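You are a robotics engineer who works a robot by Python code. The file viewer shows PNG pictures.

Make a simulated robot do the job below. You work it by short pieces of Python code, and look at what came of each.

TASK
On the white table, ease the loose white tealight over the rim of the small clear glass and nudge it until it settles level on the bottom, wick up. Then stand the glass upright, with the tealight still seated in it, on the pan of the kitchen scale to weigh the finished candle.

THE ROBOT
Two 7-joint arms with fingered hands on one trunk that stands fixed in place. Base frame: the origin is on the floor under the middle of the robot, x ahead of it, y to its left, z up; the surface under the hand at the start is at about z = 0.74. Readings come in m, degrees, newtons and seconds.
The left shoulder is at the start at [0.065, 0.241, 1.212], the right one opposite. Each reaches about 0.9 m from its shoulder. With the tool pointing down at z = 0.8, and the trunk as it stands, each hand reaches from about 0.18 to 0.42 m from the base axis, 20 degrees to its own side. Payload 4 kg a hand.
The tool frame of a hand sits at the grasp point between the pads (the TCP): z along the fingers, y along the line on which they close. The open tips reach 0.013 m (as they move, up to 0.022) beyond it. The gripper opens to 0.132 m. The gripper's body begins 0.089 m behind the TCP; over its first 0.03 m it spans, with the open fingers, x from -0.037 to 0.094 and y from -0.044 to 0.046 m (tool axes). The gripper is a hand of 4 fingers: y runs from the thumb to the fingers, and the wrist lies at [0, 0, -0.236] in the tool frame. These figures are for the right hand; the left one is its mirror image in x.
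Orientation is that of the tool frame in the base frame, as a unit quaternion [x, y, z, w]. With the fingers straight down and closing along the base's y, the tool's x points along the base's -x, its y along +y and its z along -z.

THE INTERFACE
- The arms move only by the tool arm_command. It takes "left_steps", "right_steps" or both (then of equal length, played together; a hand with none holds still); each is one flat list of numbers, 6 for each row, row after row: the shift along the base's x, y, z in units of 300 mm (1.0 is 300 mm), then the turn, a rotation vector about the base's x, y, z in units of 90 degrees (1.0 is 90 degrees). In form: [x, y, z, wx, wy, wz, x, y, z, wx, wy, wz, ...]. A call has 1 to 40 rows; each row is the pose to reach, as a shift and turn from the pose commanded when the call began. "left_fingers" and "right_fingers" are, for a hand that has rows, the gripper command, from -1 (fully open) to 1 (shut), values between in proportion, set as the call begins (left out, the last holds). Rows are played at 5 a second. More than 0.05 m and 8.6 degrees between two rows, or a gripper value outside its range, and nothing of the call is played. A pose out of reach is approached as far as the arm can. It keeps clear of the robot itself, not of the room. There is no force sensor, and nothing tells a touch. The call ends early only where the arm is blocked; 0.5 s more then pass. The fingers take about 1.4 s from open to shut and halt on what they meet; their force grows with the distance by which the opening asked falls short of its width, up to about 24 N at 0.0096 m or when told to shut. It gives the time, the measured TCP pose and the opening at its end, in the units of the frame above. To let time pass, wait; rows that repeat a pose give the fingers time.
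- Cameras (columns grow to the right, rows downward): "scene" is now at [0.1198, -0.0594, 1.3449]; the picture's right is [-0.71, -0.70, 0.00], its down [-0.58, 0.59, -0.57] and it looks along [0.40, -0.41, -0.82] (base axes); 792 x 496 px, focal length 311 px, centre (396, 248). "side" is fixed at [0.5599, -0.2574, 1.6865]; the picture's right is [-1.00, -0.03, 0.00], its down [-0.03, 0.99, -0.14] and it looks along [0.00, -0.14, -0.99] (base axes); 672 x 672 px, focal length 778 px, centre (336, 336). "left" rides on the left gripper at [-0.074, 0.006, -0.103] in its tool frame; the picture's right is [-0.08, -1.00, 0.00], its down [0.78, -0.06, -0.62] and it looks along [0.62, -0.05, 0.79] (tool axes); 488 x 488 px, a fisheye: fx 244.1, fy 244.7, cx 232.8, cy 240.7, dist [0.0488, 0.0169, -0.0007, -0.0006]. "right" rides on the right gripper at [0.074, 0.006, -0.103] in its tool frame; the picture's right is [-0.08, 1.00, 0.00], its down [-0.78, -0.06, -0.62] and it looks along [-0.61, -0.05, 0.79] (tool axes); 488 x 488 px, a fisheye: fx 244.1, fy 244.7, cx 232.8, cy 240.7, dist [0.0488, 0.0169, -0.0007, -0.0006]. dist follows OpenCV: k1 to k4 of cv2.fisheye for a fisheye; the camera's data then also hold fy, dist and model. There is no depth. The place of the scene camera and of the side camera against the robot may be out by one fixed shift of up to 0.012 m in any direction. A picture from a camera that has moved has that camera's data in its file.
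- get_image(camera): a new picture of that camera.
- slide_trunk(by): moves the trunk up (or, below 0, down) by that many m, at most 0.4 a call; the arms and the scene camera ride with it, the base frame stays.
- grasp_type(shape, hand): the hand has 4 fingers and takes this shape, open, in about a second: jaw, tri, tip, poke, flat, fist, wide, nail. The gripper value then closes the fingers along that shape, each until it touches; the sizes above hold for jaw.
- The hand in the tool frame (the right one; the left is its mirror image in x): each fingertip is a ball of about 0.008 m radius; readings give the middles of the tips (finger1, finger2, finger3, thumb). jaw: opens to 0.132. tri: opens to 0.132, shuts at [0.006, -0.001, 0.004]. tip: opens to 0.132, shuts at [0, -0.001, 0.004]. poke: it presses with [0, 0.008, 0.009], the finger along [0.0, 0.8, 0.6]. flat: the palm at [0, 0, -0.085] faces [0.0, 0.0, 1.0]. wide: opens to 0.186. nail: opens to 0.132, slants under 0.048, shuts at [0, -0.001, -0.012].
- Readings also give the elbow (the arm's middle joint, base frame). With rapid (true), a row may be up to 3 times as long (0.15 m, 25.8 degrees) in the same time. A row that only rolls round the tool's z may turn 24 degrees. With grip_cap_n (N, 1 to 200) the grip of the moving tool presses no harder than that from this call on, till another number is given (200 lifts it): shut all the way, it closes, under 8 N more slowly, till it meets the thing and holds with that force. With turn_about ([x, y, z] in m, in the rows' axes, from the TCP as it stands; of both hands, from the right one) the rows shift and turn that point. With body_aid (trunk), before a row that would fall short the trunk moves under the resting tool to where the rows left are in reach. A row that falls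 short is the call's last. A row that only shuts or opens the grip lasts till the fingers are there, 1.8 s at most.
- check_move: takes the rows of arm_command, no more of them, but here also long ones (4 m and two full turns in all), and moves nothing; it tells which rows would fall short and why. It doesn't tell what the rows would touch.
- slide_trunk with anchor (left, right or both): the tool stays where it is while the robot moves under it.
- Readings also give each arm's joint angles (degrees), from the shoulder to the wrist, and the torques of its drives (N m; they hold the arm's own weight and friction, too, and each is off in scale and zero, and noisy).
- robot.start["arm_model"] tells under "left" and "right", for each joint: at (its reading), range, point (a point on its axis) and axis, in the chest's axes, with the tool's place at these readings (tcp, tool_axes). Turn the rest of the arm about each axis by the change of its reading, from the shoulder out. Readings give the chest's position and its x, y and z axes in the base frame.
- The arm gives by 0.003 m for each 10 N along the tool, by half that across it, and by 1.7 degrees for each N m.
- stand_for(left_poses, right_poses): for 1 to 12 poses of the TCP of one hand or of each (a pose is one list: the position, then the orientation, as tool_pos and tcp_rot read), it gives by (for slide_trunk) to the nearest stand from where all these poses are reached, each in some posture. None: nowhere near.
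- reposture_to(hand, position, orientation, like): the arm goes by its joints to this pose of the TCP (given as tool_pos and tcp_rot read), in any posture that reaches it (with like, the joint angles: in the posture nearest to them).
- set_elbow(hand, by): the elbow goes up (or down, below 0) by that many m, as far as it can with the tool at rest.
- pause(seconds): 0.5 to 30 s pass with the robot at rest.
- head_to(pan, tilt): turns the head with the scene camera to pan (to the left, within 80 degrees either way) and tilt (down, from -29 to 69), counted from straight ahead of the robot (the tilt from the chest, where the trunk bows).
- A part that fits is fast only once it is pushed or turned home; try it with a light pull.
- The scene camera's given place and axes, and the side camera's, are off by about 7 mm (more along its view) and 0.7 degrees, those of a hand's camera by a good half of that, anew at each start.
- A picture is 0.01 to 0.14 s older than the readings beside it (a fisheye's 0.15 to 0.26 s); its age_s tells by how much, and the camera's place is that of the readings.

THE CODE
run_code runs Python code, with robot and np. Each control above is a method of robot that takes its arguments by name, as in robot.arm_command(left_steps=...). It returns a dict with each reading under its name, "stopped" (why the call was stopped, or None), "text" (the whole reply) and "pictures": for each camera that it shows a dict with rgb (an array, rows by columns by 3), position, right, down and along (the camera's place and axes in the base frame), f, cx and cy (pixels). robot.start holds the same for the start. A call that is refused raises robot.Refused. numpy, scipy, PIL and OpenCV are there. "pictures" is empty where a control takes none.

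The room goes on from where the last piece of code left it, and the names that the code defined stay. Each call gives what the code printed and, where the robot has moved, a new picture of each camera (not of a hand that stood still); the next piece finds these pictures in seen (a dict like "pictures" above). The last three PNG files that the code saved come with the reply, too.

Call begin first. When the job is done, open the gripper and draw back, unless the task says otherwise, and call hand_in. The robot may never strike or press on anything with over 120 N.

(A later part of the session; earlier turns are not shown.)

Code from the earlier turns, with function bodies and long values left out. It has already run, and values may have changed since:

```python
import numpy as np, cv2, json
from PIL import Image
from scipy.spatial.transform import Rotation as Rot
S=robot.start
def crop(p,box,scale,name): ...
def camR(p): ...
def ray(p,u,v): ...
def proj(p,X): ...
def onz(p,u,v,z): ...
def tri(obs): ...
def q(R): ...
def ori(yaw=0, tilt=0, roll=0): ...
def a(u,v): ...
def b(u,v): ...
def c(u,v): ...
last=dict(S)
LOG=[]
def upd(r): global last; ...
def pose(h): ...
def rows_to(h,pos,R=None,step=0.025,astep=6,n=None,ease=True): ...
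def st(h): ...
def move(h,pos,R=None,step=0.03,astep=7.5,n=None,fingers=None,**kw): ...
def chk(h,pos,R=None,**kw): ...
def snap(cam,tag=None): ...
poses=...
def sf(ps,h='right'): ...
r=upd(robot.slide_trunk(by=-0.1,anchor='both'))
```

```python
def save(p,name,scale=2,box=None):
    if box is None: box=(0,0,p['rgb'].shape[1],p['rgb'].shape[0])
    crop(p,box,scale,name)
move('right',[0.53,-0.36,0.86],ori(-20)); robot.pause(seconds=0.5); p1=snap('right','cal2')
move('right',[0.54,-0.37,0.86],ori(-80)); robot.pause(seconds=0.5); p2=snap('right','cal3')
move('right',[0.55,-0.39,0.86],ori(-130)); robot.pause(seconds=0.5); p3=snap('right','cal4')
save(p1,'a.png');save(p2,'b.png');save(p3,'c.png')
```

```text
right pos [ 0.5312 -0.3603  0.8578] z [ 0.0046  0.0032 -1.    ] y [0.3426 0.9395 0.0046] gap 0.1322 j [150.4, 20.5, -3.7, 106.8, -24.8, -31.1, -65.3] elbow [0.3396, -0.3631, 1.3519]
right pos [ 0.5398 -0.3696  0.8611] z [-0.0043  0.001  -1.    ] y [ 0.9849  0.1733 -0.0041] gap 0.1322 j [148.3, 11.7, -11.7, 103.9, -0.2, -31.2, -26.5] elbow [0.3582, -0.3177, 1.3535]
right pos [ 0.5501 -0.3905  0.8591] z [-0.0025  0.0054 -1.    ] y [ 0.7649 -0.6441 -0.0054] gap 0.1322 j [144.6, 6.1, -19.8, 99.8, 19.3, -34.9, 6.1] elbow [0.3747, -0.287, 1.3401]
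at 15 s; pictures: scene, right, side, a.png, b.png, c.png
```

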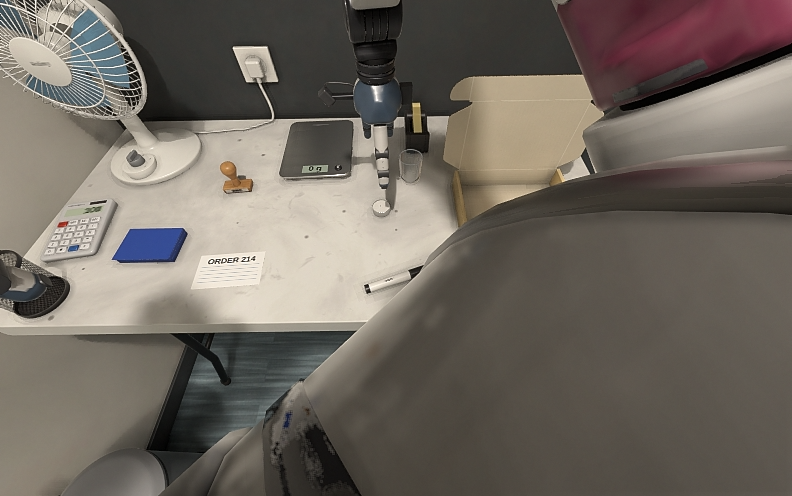

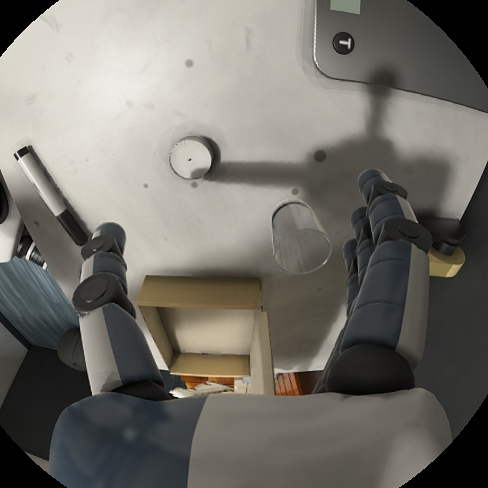

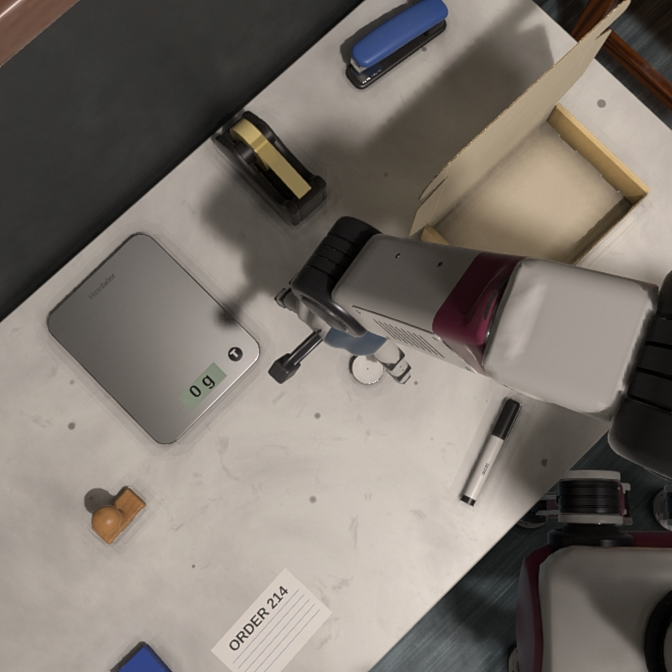

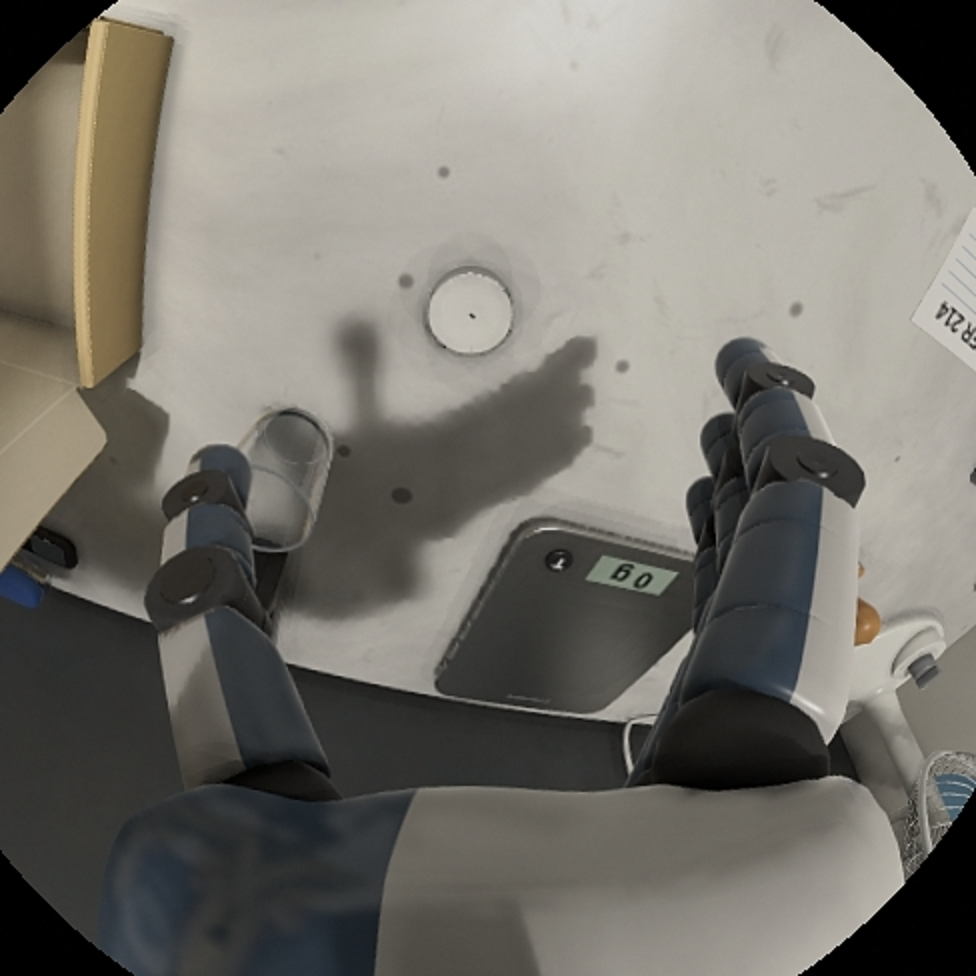

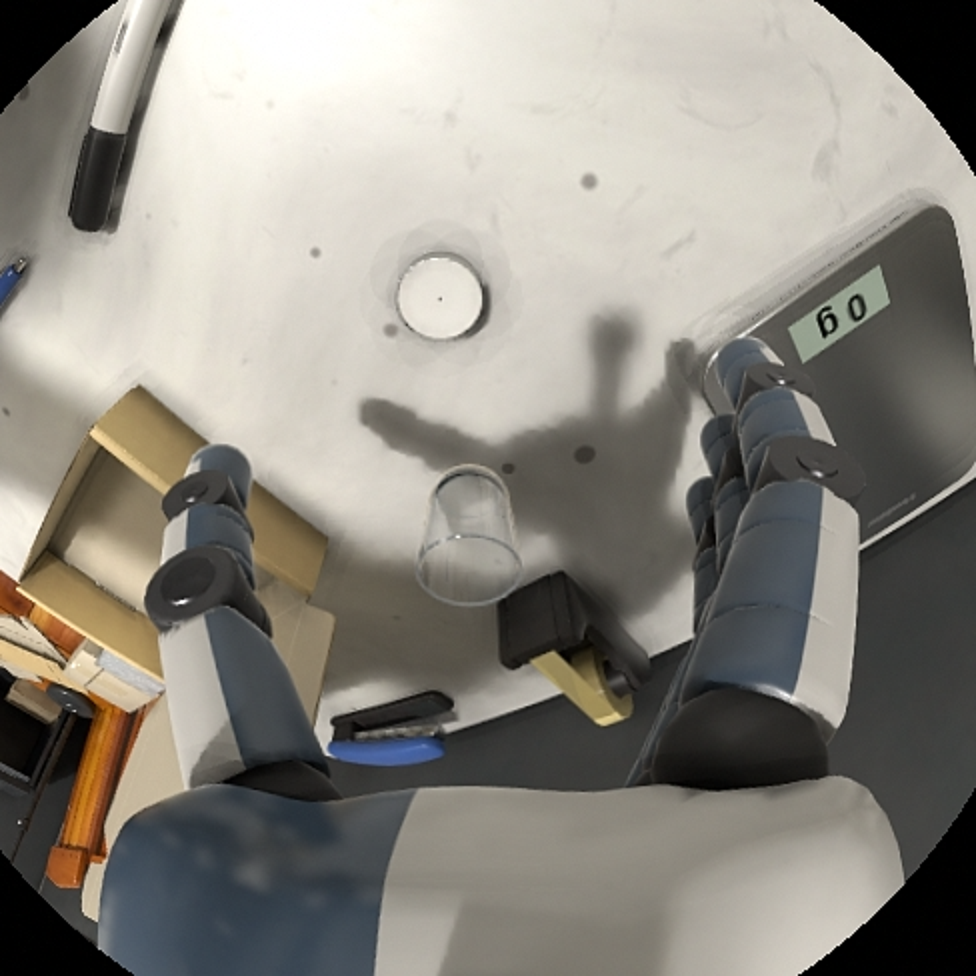

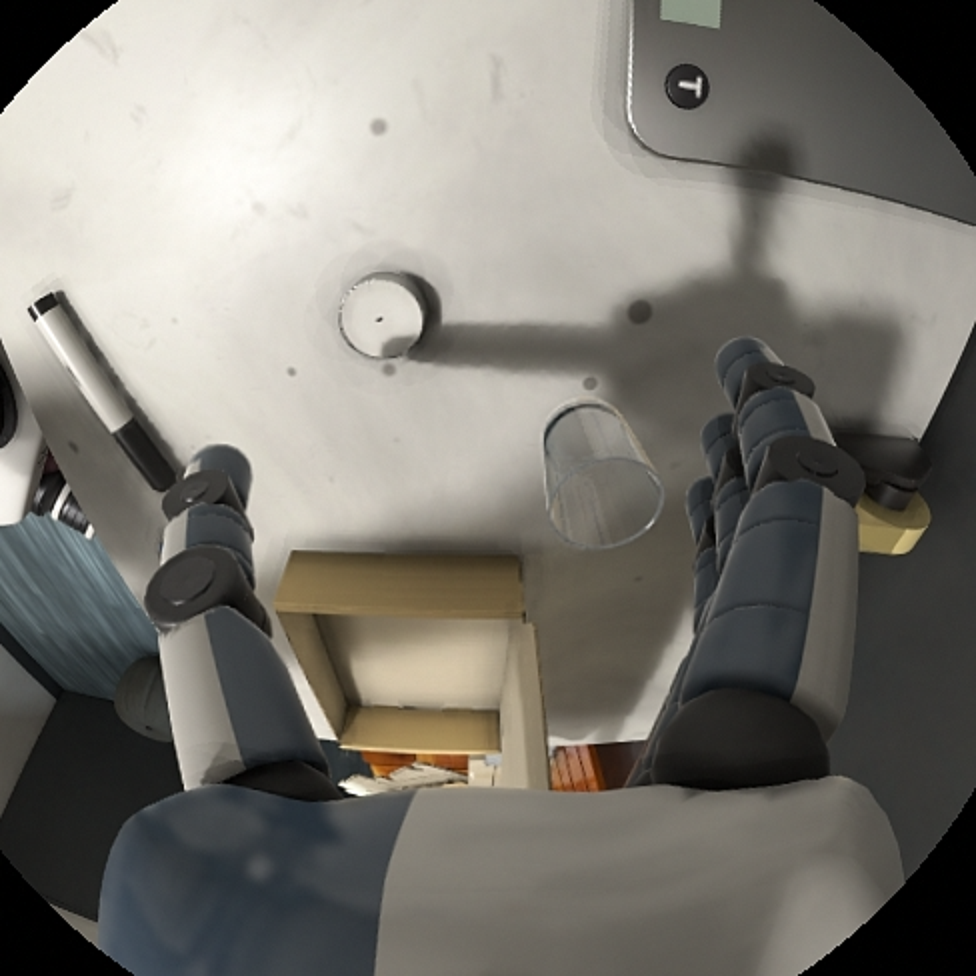

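```python
move('right',[0.56,-0.36,0.87],ori(-90,25)); robot.pause(seconds=0.5); p1=snap('right','cal5')
move('right',[0.56,-0.35,0.87],ori(0,25,90)); robot.pause(seconds=0.5); p2=snap('right','cal6')
move('right',[0.56,-0.36,0.86],ori(-70,-15)); robot.pause(seconds=0.5); p3=snap('right','cal7')
save(p1,'a.png');save(p2,'b.png');save(p3,'c.png')
```

```text
right pos [ 0.5598 -0.3608  0.871 ] z [ 0.0034 -0.4227 -0.9063] y [1.     0.0034 0.0022] gap 0.1322 j [146.7, -6.5, -8.6, 104.5, -28.0, -32.1, 22.9] elbow [0.377, -0.2054, 1.3405]
right pos [ 0.5589 -0.3483  0.8699] z [ 0.4264 -0.0014 -0.9045] y [0.9045 0.0003 0.4264] gap 0.1322 j [156.3, 13.7, -11.6, 122.9, -34.0, 6.7, 16.3] elbow [0.3292, -0.329, 1.3754]
right pos [ 0.56   -0.3609  0.8599] z [-0.0887  0.2436 -0.9658] y [0.9394 0.3429 0.0002] gap 0.1322 j [143.5, 41.2, 14.6, 90.8, -32.9, -53.3, -16.7] elbow [0.3259, -0.4615, 1.2769]
at 24 s; pictures: scene, right, side, a.png, b.png, c.png
```

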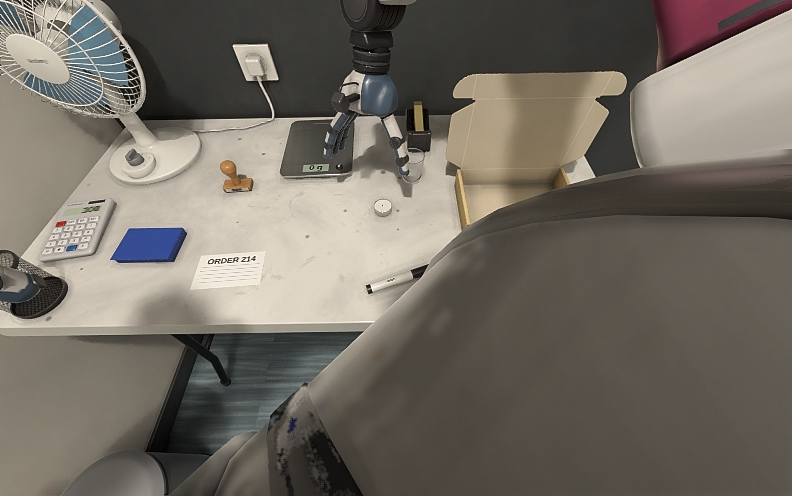

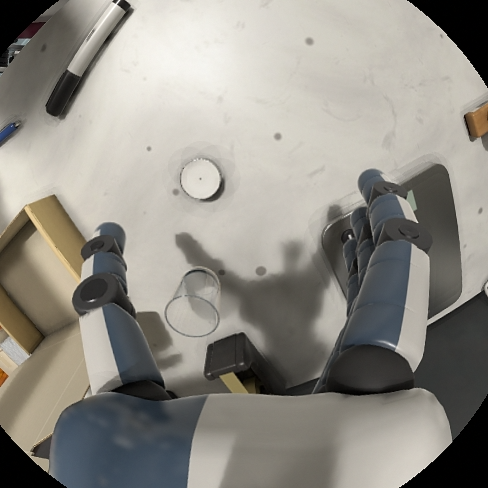

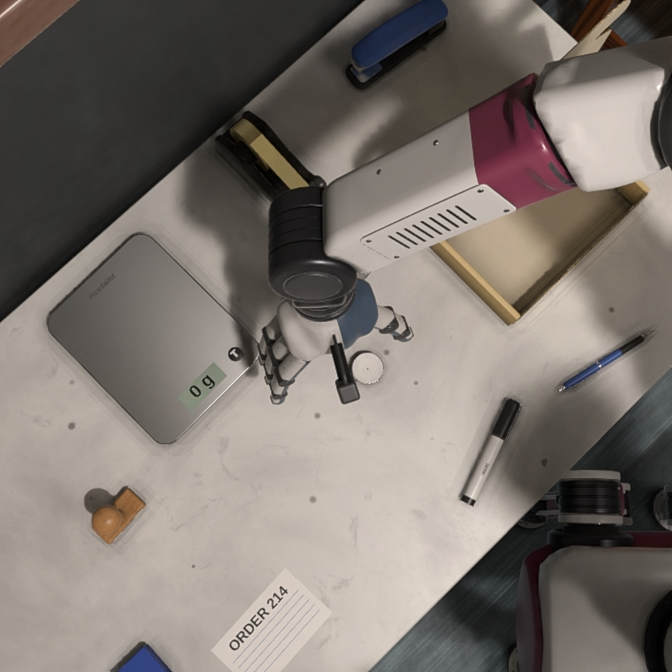

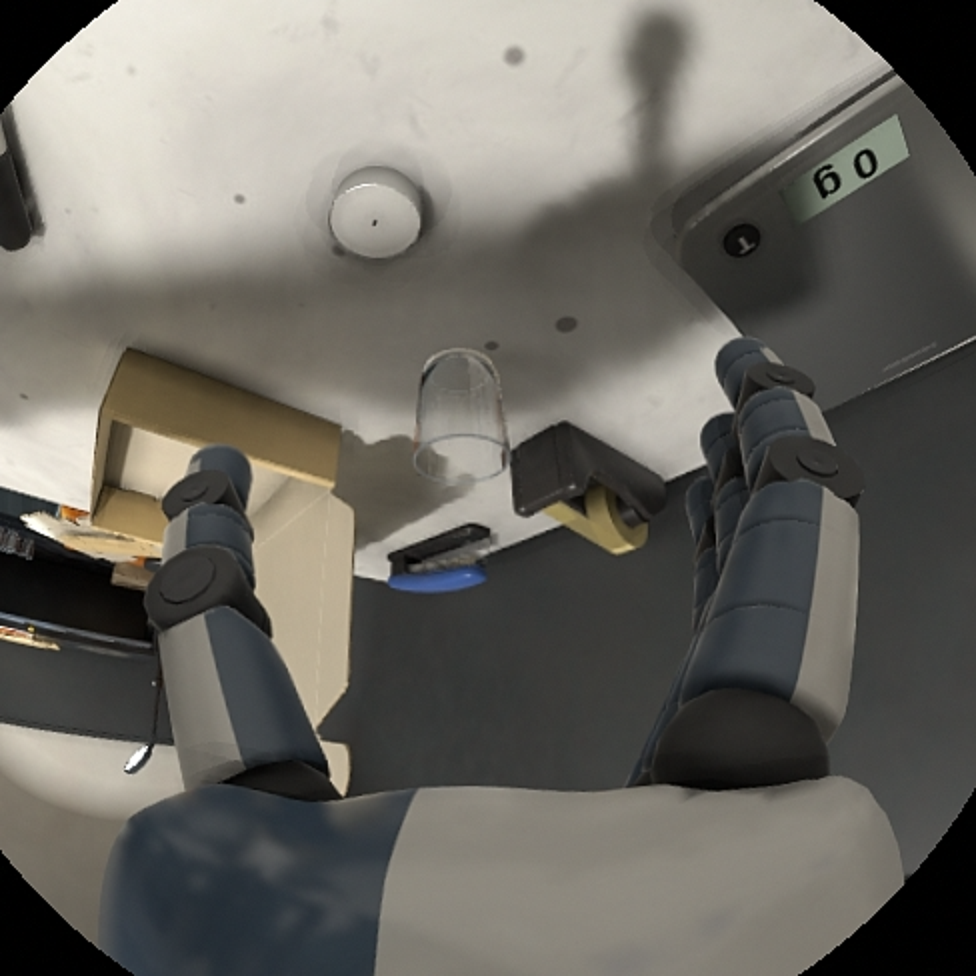

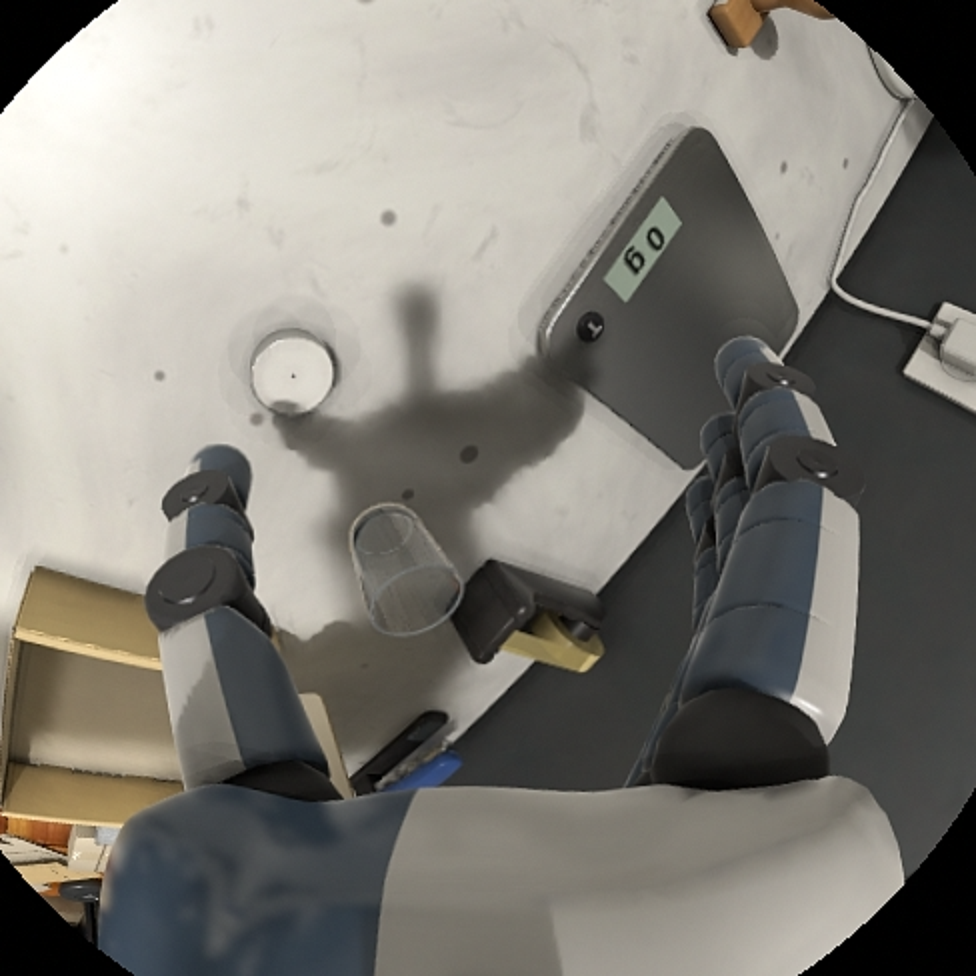

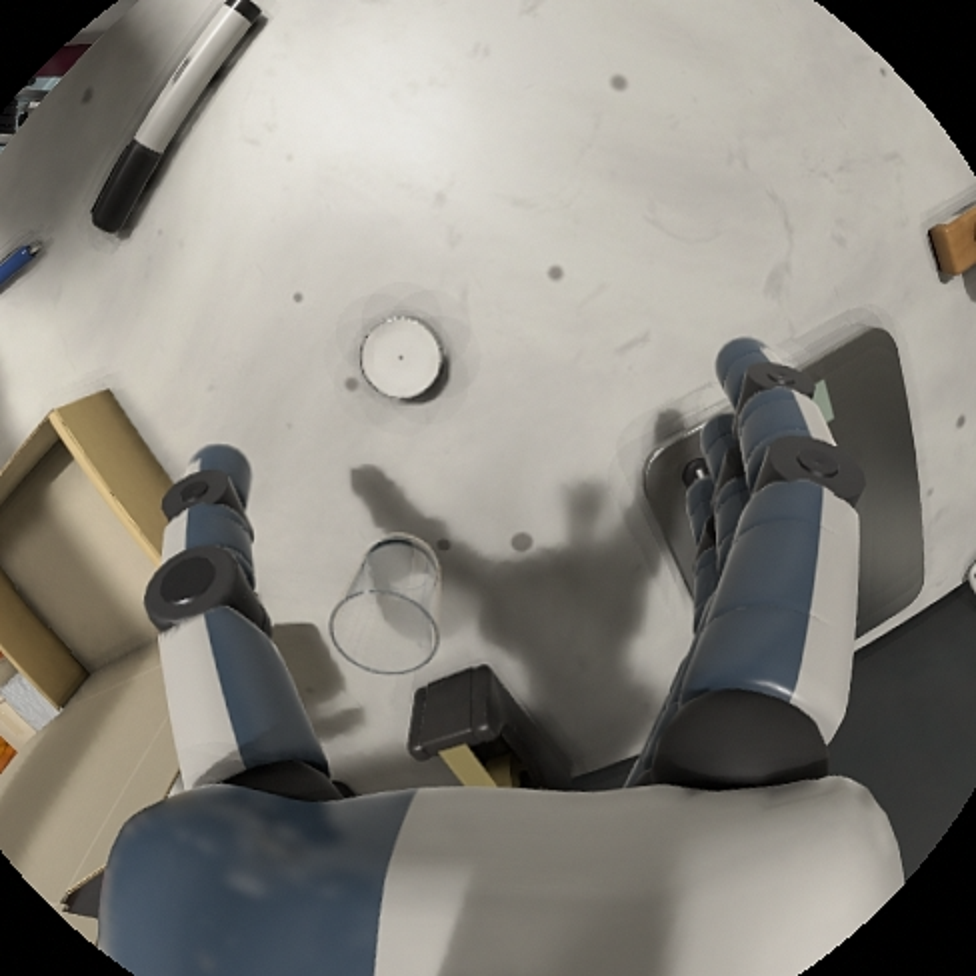

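```python
from scipy.optimize import least_squares
V={l['tag']:l['p'] for l in LOG}
man={'cal1':dict(d1=(252*2,256*2),d2=(223*2,187*2),d3=(219*2,151*2),d4=(226*2,248*2),d5=(308*2,185*2),d6=(366*2,135*2)),
'cal2':dict(d1=(402,495),d2=(406,281),d3=(444,172),d4=(344,451),d5=(622,366),d6=(796,309)),
'cal3':dict(d1=(585,455),d2=(390,330),d3=(315,252),d4=(508,468),d5=(589,181)),
'cal4':dict(d1=(640,312),d2=(389,369),d3=(291,371),d4=(590,383),d5=(378,126)),
'cal5':dict(d1=(566,324),d3=(239,199),d4=(491,345),d5=(514,55)),
'cal6':dict(d1=(469,454),d2=(256,419),d3=(159,375),d4=(408,494),d5=(388,217)),
'cal7':dict(d1=(521,541),d2=(351,384),d3=(298,297),d5=(556,272),d6=(618,82))}
def cen(p,u,v,r=5):
    g=np.asarray(p['rgb']).astype(float).mean(2)
    for _ in range(3):
        ui,vi=int(round(u)),int(round(v))
        w=g[vi-r:vi+r+1,ui-r:ui+r+1]; yy,xx=np.mgrid[-r:r+1,-r:r+1]
        ring=(np.maximum(abs(xx),abs(yy))==r)
        A=np.c_[np.ones(ring.sum()),xx[ring],yy[ring]]; co=np.linalg.lstsq(A,w[ring],rcond=None)[0]
        d=(co[0]+co[1]*xx+co[2]*yy)-w; d=np.clip(d-0.35*d.max(),0,None)
        u=ui+(d*xx).sum()/d.sum(); v=vi+(d*yy).sum()/d.sum()
    return u,v
OBS=[]
for t,dd in man.items():
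    for k,(u,v) in dd.items():
        u0,v0=u/2-.5,v/2-.5
        uu,vv=cen(V[t],u0,v0,8 if k=='d1' else (6 if k in('d5','d6') else 5))
        if np.hypot(uu-u0,vv-v0)>1.6: print('far',t,k,uu-u0,vv-v0)
        OBS.append((t,k,uu,vv))
names=['d1','d2','d3','d4','d5','d6']
def corr(p,x):
    p=dict(p); R=camR(p); p['position']=np.array(p['position'])+R@x[:3]
    R=R@Rot.from_rotvec(x[3:6]).as_matrix(); p['right'],p['down'],p['along']=R.T; return p
def res(x):
    o=[]
    for t,k,u,v in OBS:
        i=names.index(k); X=[x[7+2*i],x[8+2*i],x[6]]
        o+=list(proj(corr(V[t],x),X)[0]-[u,v])
    return np.r_[o,x[:3]/0.004*0.5,x[3:6]/0.007*0.5]
x0=np.r_[np.zeros(6),0.745,np.concatenate([onz(V[t],u,v,0.745)[:2] for n in names for t,k,u,v in OBS if k==n and t=='cal2'])]
print(np.std(res(x0)))
so=least_squares(res,x0); XR=so.x[:6]; ZT=so.x[6]; DOT={n:np.r_[so.x[7+2*i:9+2*i],ZT] for i,n in enumerate(names)}
print(XR[:3],np.degrees(XR[3:]),ZT,DOT,np.std(so.fun))
cov=np.linalg.inv(so.jac.T@so.jac)*np.var(so.fun); print(np.sqrt(np.diag(cov))[:7])
for o,rr in zip(OBS,so.fun[:-6].reshape(-1,2)): print(o[0],o[1],rr.round(2),end=' | ')
```

```text
1.2850873354835293
[-0.0009 -0.0014  0.0012] [-0.1299 -0.3805  0.0973] 0.7416335672661762 {'d1': array([ 0.6101, -0.4423,  0.7416]), 'd2': array([ 0.5009, -0.3807,  0.7416]), 'd3': array([ 0.4655, -0.3445,  0.7416]), 'd4': array([ 0.568 , -0.4569,  0.7416]), 'd5': array([ 0.5825, -0.3024,  0.7416]), 'd6': array([ 0.5846, -0.2043,  0.7416])} 0.5170104016123258
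[0.0007 0.0007 0.0008 0.0028 0.0024 0.0025 0.0008]
cal1 d1 [-0.76  0.13] | cal1 d2 [-0.31  0.27] | cal1 d3 [-0.32  0.63] | cal1 d4 [1.01 0.07] | cal1 d5 [-0.61  0.29] | cal1 d6 [-0.96  0.34] | cal2 d1 [ 0.51 -0.07] | cal2 d2 [ 0.02 -0.09] | cal2 d3 [-0.08  0.44] | cal2 d4 [ 0.43 -0.13] | cal2 d5 [-0.15  0.18] | cal2 d6 [-0.42 -0.03] | cal3 d1 [0.06 0.59] | cal3 d2 [-0.25  0.59] | cal3 d3 [-0.05  0.61] | cal3 d4 [-0.01  0.72] | cal3 d5 [0.41 0.64] | cal4 d1 [0.28 0.58] | cal4 d2 [0.38 0.01] | cal4 d3 [0.84 0.02] | cal4 d4 [0.35 0.42] | cal4 d5 [0.64 0.28] | cal5 d1 [-0.69 -0.12] | cal5 d3 [-1.48 -0.28] | cal5 d4 [-1.01  0.15] | cal5 d5 [-1.19 -0.56] | cal6 d1 [-0.04 -0.62] | cal6 d2 [-0.27 -0.4 ] | cal6 d3 [-0.07 -0.46] | cal6 d4 [ 0.08 -0.48] | cal6 d5 [ 0.04 -0.5 ] | cal7 d1 [ 0.9 -0.4] | cal7 d2 [ 0.43 -0.62] | cal7 d3 [ 0.6  -0.65] | cal7 d5 [ 0.88 -0.5 ] | cal7 d6 [ 0.63 -0.95] |
at 24 s; pictures: none, as the robot has not moved
```

```python
from scipy.ndimage import map_coordinates, gaussian_filter
VC={t:corr(p,XR) for t,p in V.items()}
def circ(c,r,n=72,R=None):
    t=np.linspace(0,2*np.pi,n,endpoint=False); L=np.c_[r*np.cos(t),r*np.sin(t),0*t]
    if R is not None: L=R.apply(L)
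    return np.array(c)+L
def overlay(p,curves,center,half=45,scale=6,pts=()):
    uv=proj(p,center)[0]; u0,v0=int(uv[0])-half,int(uv[1])-half
    im=np.array(Image.fromarray(np.asarray(p['rgb']).astype(np.uint8)).crop((u0,v0,u0+2*half,v0+2*half)).resize((2*half*scale,)*2,Image.BICUBIC))
    cols=[(255,0,0),(0,200,0),(0,0,255),(255,0,255),(0,200,200),(255,160,0)]
    for i,C in enumerate(curves):
        for w in proj(p,C):
            cv2.circle(im,(int(round((w[0]-u0+.5)*scale-.5)),int(round((w[1]-v0+.5)*scale-.5))),1,cols[i%6],-1)
    return im
def grid(ims,name,nc=3):
    while len(ims)%nc: ims=ims+[np.zeros_like(ims[0])]
    Image.fromarray(np.vstack([np.hstack(ims[i:i+nc]) for i in range(0,len(ims),nc)])).save(name)
def m(t,u,v): return (VC[t],u/2-.5,v/2-.5)
print(tri([m('cal2',470,312),m('cal3',440,297),m('cal4',381,317),m('cal5',374,220),m('cal6',292,374),m('cal7',401,357)]))
print(tri([m('cal3',469,568),m('cal4',606,503),m('cal5',461,458),m('cal6',415,599),m('cal7',384,631)]))
tl=tri([m('cal2',470,312),m('cal3',440,297),m('cal4',381,317),m('cal5',374,220),m('cal6',292,374),m('cal7',401,357)])[0]
gl=tri([m('cal3',469,568),m('cal4',606,503),m('cal5',461,458),m('cal6',415,599),m('cal7',384,631)])[0]
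ts=['cal2','cal3','cal4','cal5','cal6','cal7']
grid([overlay(VC[t],[circ(tl,0.019,36),circ([tl[0],tl[1],ZT],0.019,36)],tl,35,6) for t in ts],'a.png')
grid([overlay(VC[t],[circ(gl,0.026,36),circ([gl[0],gl[1],ZT],0.022,36)],gl-[0,0,0.03],48,5) for t in ts],'b.png')
```

```text
(array([ 0.5238, -0.3589,  0.7541]), array([0.0007, 0.0008, 0.0009, 0.0011, 0.0002, 0.0008]))
(array([ 0.5481, -0.4757,  0.8016]), array([0.0013, 0.0002, 0.001 , 0.0006, 0.0006]))
at 24 s; pictures: a.png, b.png
```

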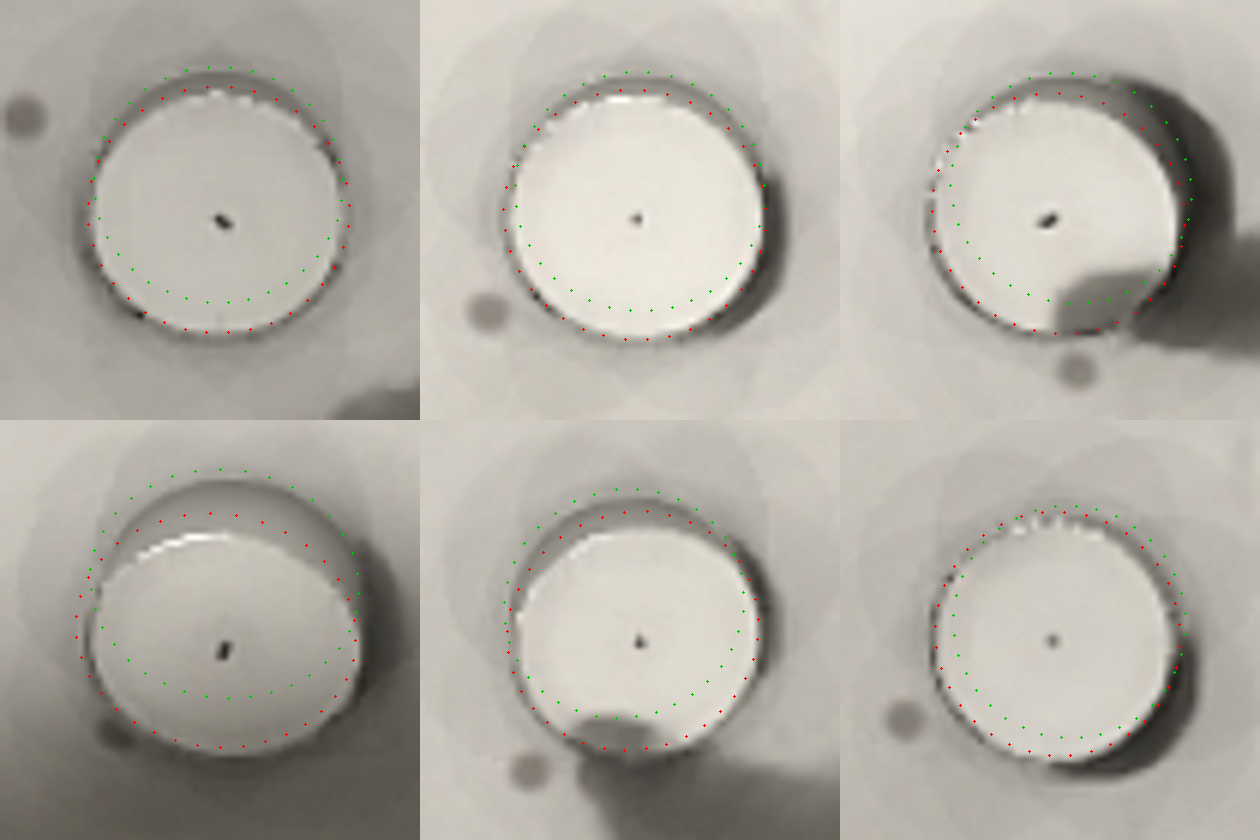

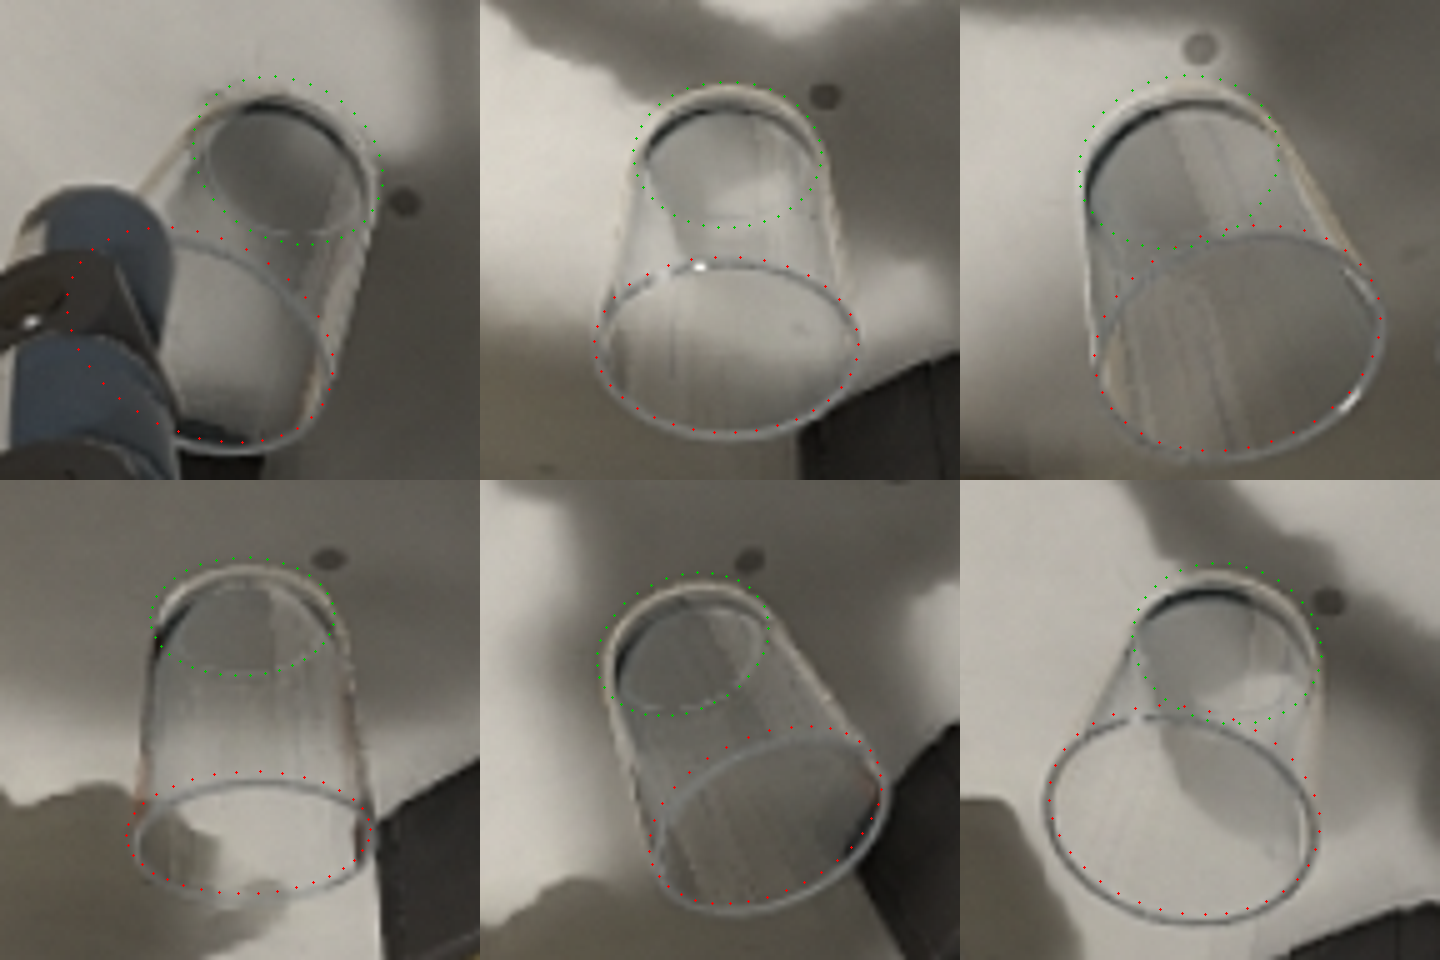

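```python
def tilepx(p,center,half,scale,i,u,v,nc=3):
    uv=proj(p,center)[0]; u0,v0=int(uv[0])-half,int(uv[1])-half; T=2*half*scale
    return (p,u0+(u-(i%nc)*T+.5)/scale-.5,v0+(v-(i//nc)*T+.5)/scale-.5)
def fitcirc(obs,x0,fix=None):
    def f(x):
        o=[]
        for p,u,v in obs:
            C=proj(p,circ(x[:3],x[3],720)); d=np.hypot(C[:,0]-u,C[:,1]-v); j=d.argmin()
            tn=C[(j+1)%720]-C[j-1]; tn/=np.linalg.norm(tn)
            o.append(tn[0]*(v-C[j,1])-tn[1]*(u-C[j,0]))
        if fix:
            for k,val in fix.items(): o.append((x[k]-val)*1e5)
        return np.array(o)
    s=least_squares(f,x0,diff_step=None,x_scale=0.001); return s.x,np.std(s.fun)
rim={1:[(599,345),(728,262),(859,345),(728,437),(640,412),(820,410),(630,290),(820,288)],2:[(1098,380),(1260,235),(1381,325),(1220,457),(1130,432),(1340,412),(1150,280),(1345,262)],3:[(135,845),(255,782),(371,835),(250,903)],4:[(655,858),(810,735),(884,795),(735,909),(720,762),(835,870)],5:[(1049,800),(1160,716),(1316,835),(1200,922),(1090,880),(1270,755)]}
o=[tilepx(VC[ts[i]],gl-[0,0,0.03],48,5,i,u,v) for i in rim for u,v in rim[i]]
G,e=fitcirc(o,np.r_[gl,0.026]); print('rim',G,e)
top={0:[(218,93),(218,340),(88,215),(345,215)],1:[(636,95),(636,343),(508,220),(768,220)],2:[(1050,98),(1055,337),(928,215),(1183,225)],3:[(225,533),(225,760),(87,645),(364,645)],4:[(640,526),(640,763),(511,640),(768,635)],5:[(1052,517),(1052,765),(930,640),(1178,640)]}
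o=[tilepx(VC[ts[i]],tl,35,6,i,u,v) for i in top for u,v in top[i]]
T,e=fitcirc(o,np.r_[tl,0.019]); print('tl',T,e)
grid([overlay(VC[t],[circ(T[:3],T[3],36),circ([T[0],T[1],ZT],T[3],36)],tl,35,6) for t in ts],'a.png')
grid([overlay(VC[t],[circ(G[:3],G[3],36),circ([G[0],G[1],ZT],0.021,36),circ([G[0],G[1],ZT+0.006],0.020,36)],gl-[0,0,0.03],48,5) for t in ts],'b.png')
move('right',[0.56,-0.33,0.87],ori(-110))
r=upd(robot.grasp_type(shape='tip',hand='right')); print(last['right_fingertips'],last['right_finger_gap'])
```

```text
rim [ 0.5483 -0.4755  0.804   0.0255] 0.49705846057062164
tl [ 0.5243 -0.3593  0.7571  0.0188] 0.6528909184464315
right pos [ 0.5603 -0.3307  0.8715] z [-0.0051  0.0038 -1.    ] y [ 0.9394 -0.3427 -0.0061] gap 0.1322 j [149.3, 19.6, 2.4, 101.6, -26.6, -37.1, 29.9] elbow [0.3507, -0.3541, 1.3434]
[[0.0227, 0.1004, -0.0098], [-0.0002, 0.074, 0.0052], [-0.0229, 0.101, -0.0099], [0.0, -0.0766, 0.0041]] 0.1323
at 27 s; pictures: scene, right, side, a.png, b.png
```

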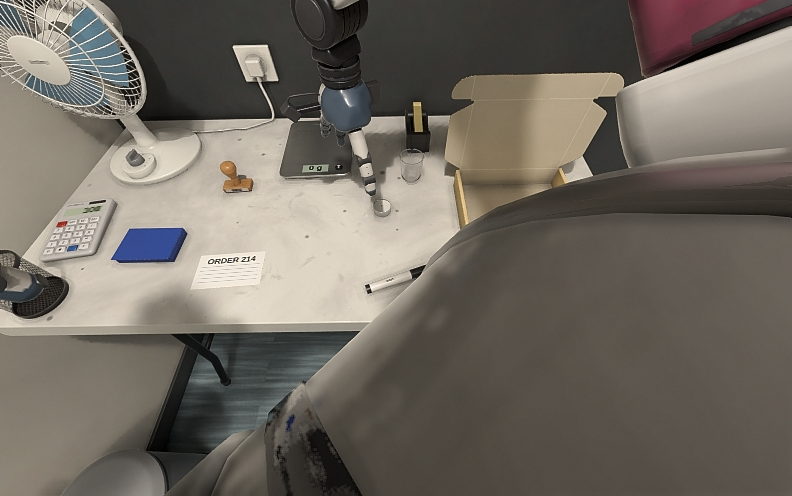

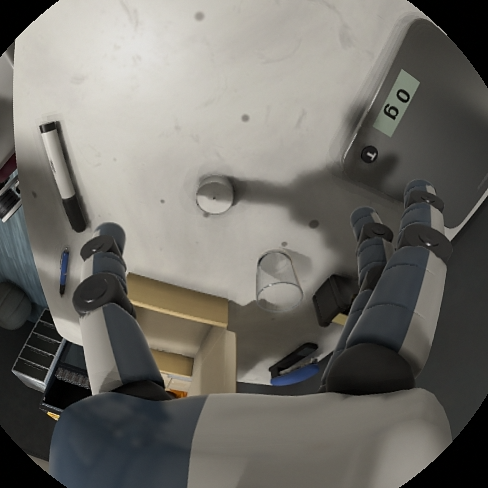

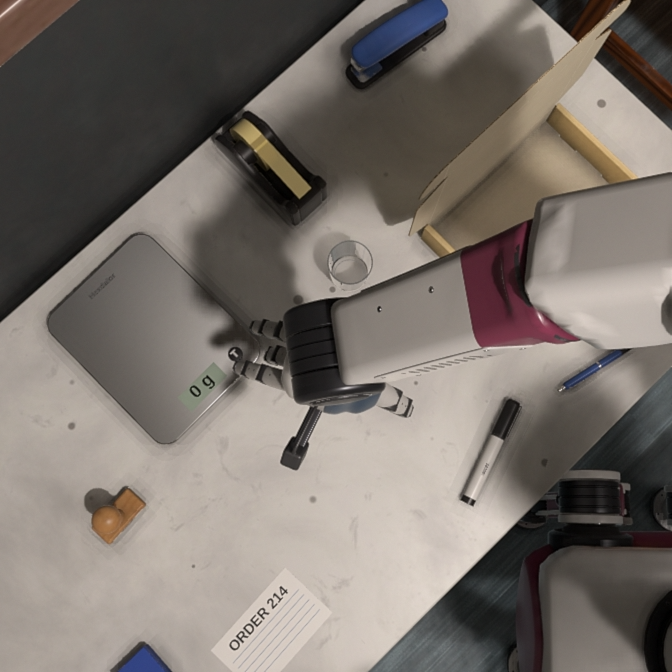

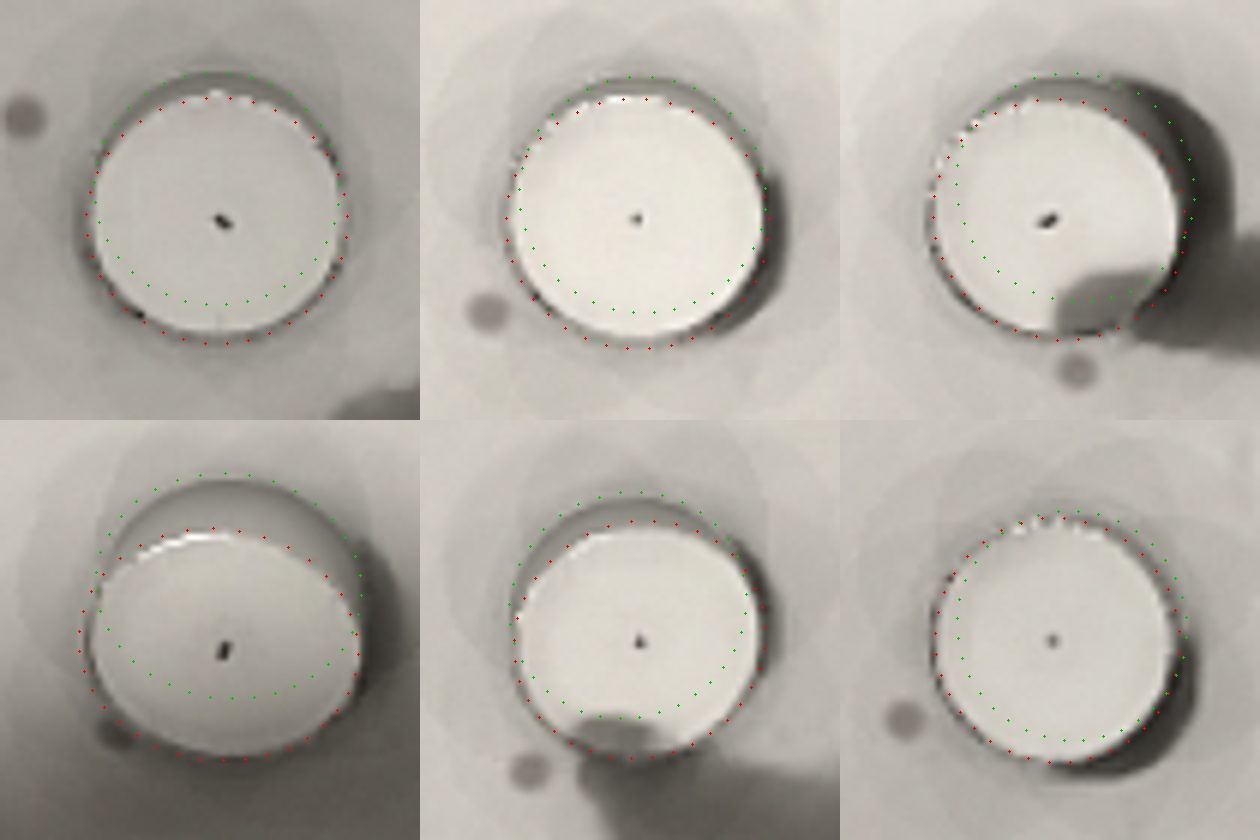

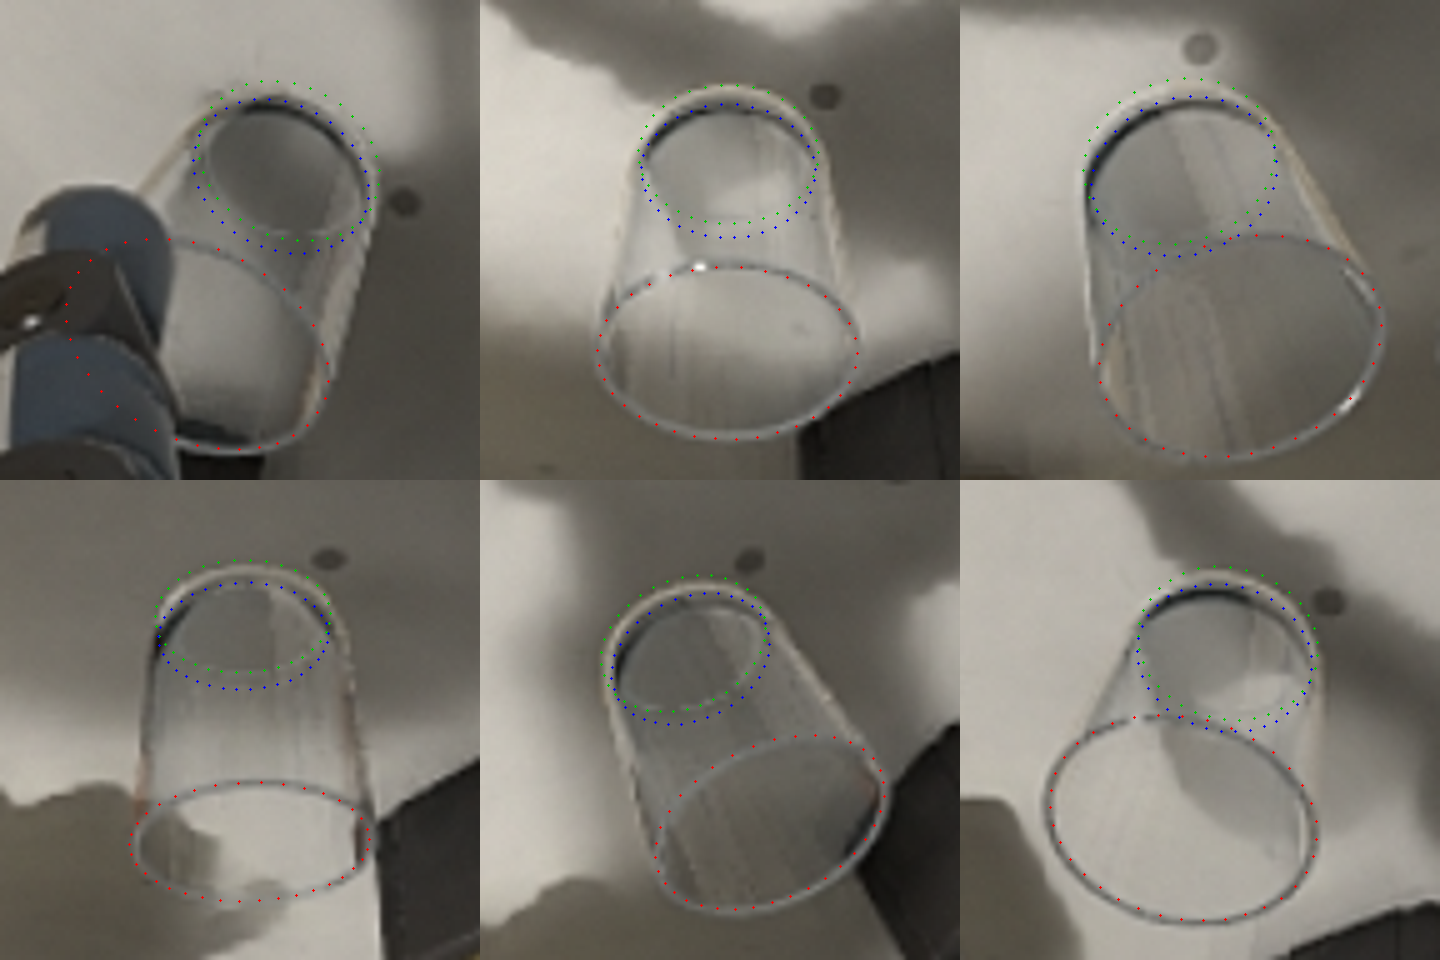

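```python
def grip(h,val,n=2,**kw):
    r=upd(robot.arm_command(**{h+'_steps':[0.0]*6*n,h+'_fingers':float(val)},**kw))
    print(val,'gap',last[h+'_finger_gap'],last[h+'_fingertips']); return r
ims=[]
for sh in ['tip','tri','nail']:
    upd(robot.grasp_type(shape=sh,hand='right')); print(sh)
    for val in (0.0,0.2,0.43):
        grip('right',val)
    robot.pause(seconds=0.5)
    p=snap('right',sh); ims.append(np.array(Image.fromarray(p['rgb']).crop((100,120,460,420)).resize((900,750),Image.BICUBIC)))
for i,n in enumerate('abc'): Image.fromarray(ims[i]).save(n+'.png')
```

```text
tip
0.0 gap 0.0662 [[0.0224, 0.099, -0.0091], [0.0001, 0.0399, 0.0046], [-0.024, 0.0991, -0.0092], [-0.0001, -0.0434, 0.0045]]
0.2 gap 0.0527 [[0.0232, 0.1033, -0.0117], [-0.0002, 0.034, 0.0047], [-0.0231, 0.1006, -0.0103], [-0.0001, -0.0357, 0.0026]]
0.43 gap 0.0371 [[0.0223, 0.1013, -0.0122], [-0.0002, 0.0256, 0.0057], [-0.0229, 0.1012, -0.011], [-0.0001, -0.0279, 0.0033]]
tri
0.0 gap 0.0643 [[0.0236, 0.0394, 0.0048], [-0.0003, 0.0407, 0.0044], [-0.0232, 0.0988, -0.0089], [-0.0002, -0.042, 0.0039]]
0.2 gap 0.0529 [[0.0231, 0.0353, 0.0052], [-0.001, 0.0337, 0.0055], [-0.0222, 0.1004, -0.0102], [0.0002, -0.0362, 0.0039]]
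0.43 gap 0.0369 [[0.0231, 0.0263, 0.005], [0.0003, 0.0269, 0.0061], [-0.0224, 0.1014, -0.012], [-0.0004, -0.0284, 0.0041]]
nail
0.0 gap 0.066 [[0.0221, 0.0997, -0.0107], [0.0, 0.0408, 0.0021], [-0.0222, 0.0997, -0.0086], [-0.0008, -0.042, 0.0011]]
0.2 gap 0.0534 [[0.0237, 0.1018, -0.0118], [-0.0003, 0.0333, -0.0084], [-0.023, 0.1021, -0.011], [-0.0002, -0.0358, -0.009]]
0.43 gap 0.038 [[0.0224, 0.1026, -0.0128], [-0.0003, 0.0268, -0.0096], [-0.023, 0.1021, -0.011], [-0.0009, -0.0281, -0.0119]]
at 46 s; pictures: scene, right, side, a.png, b.png, c.png
```

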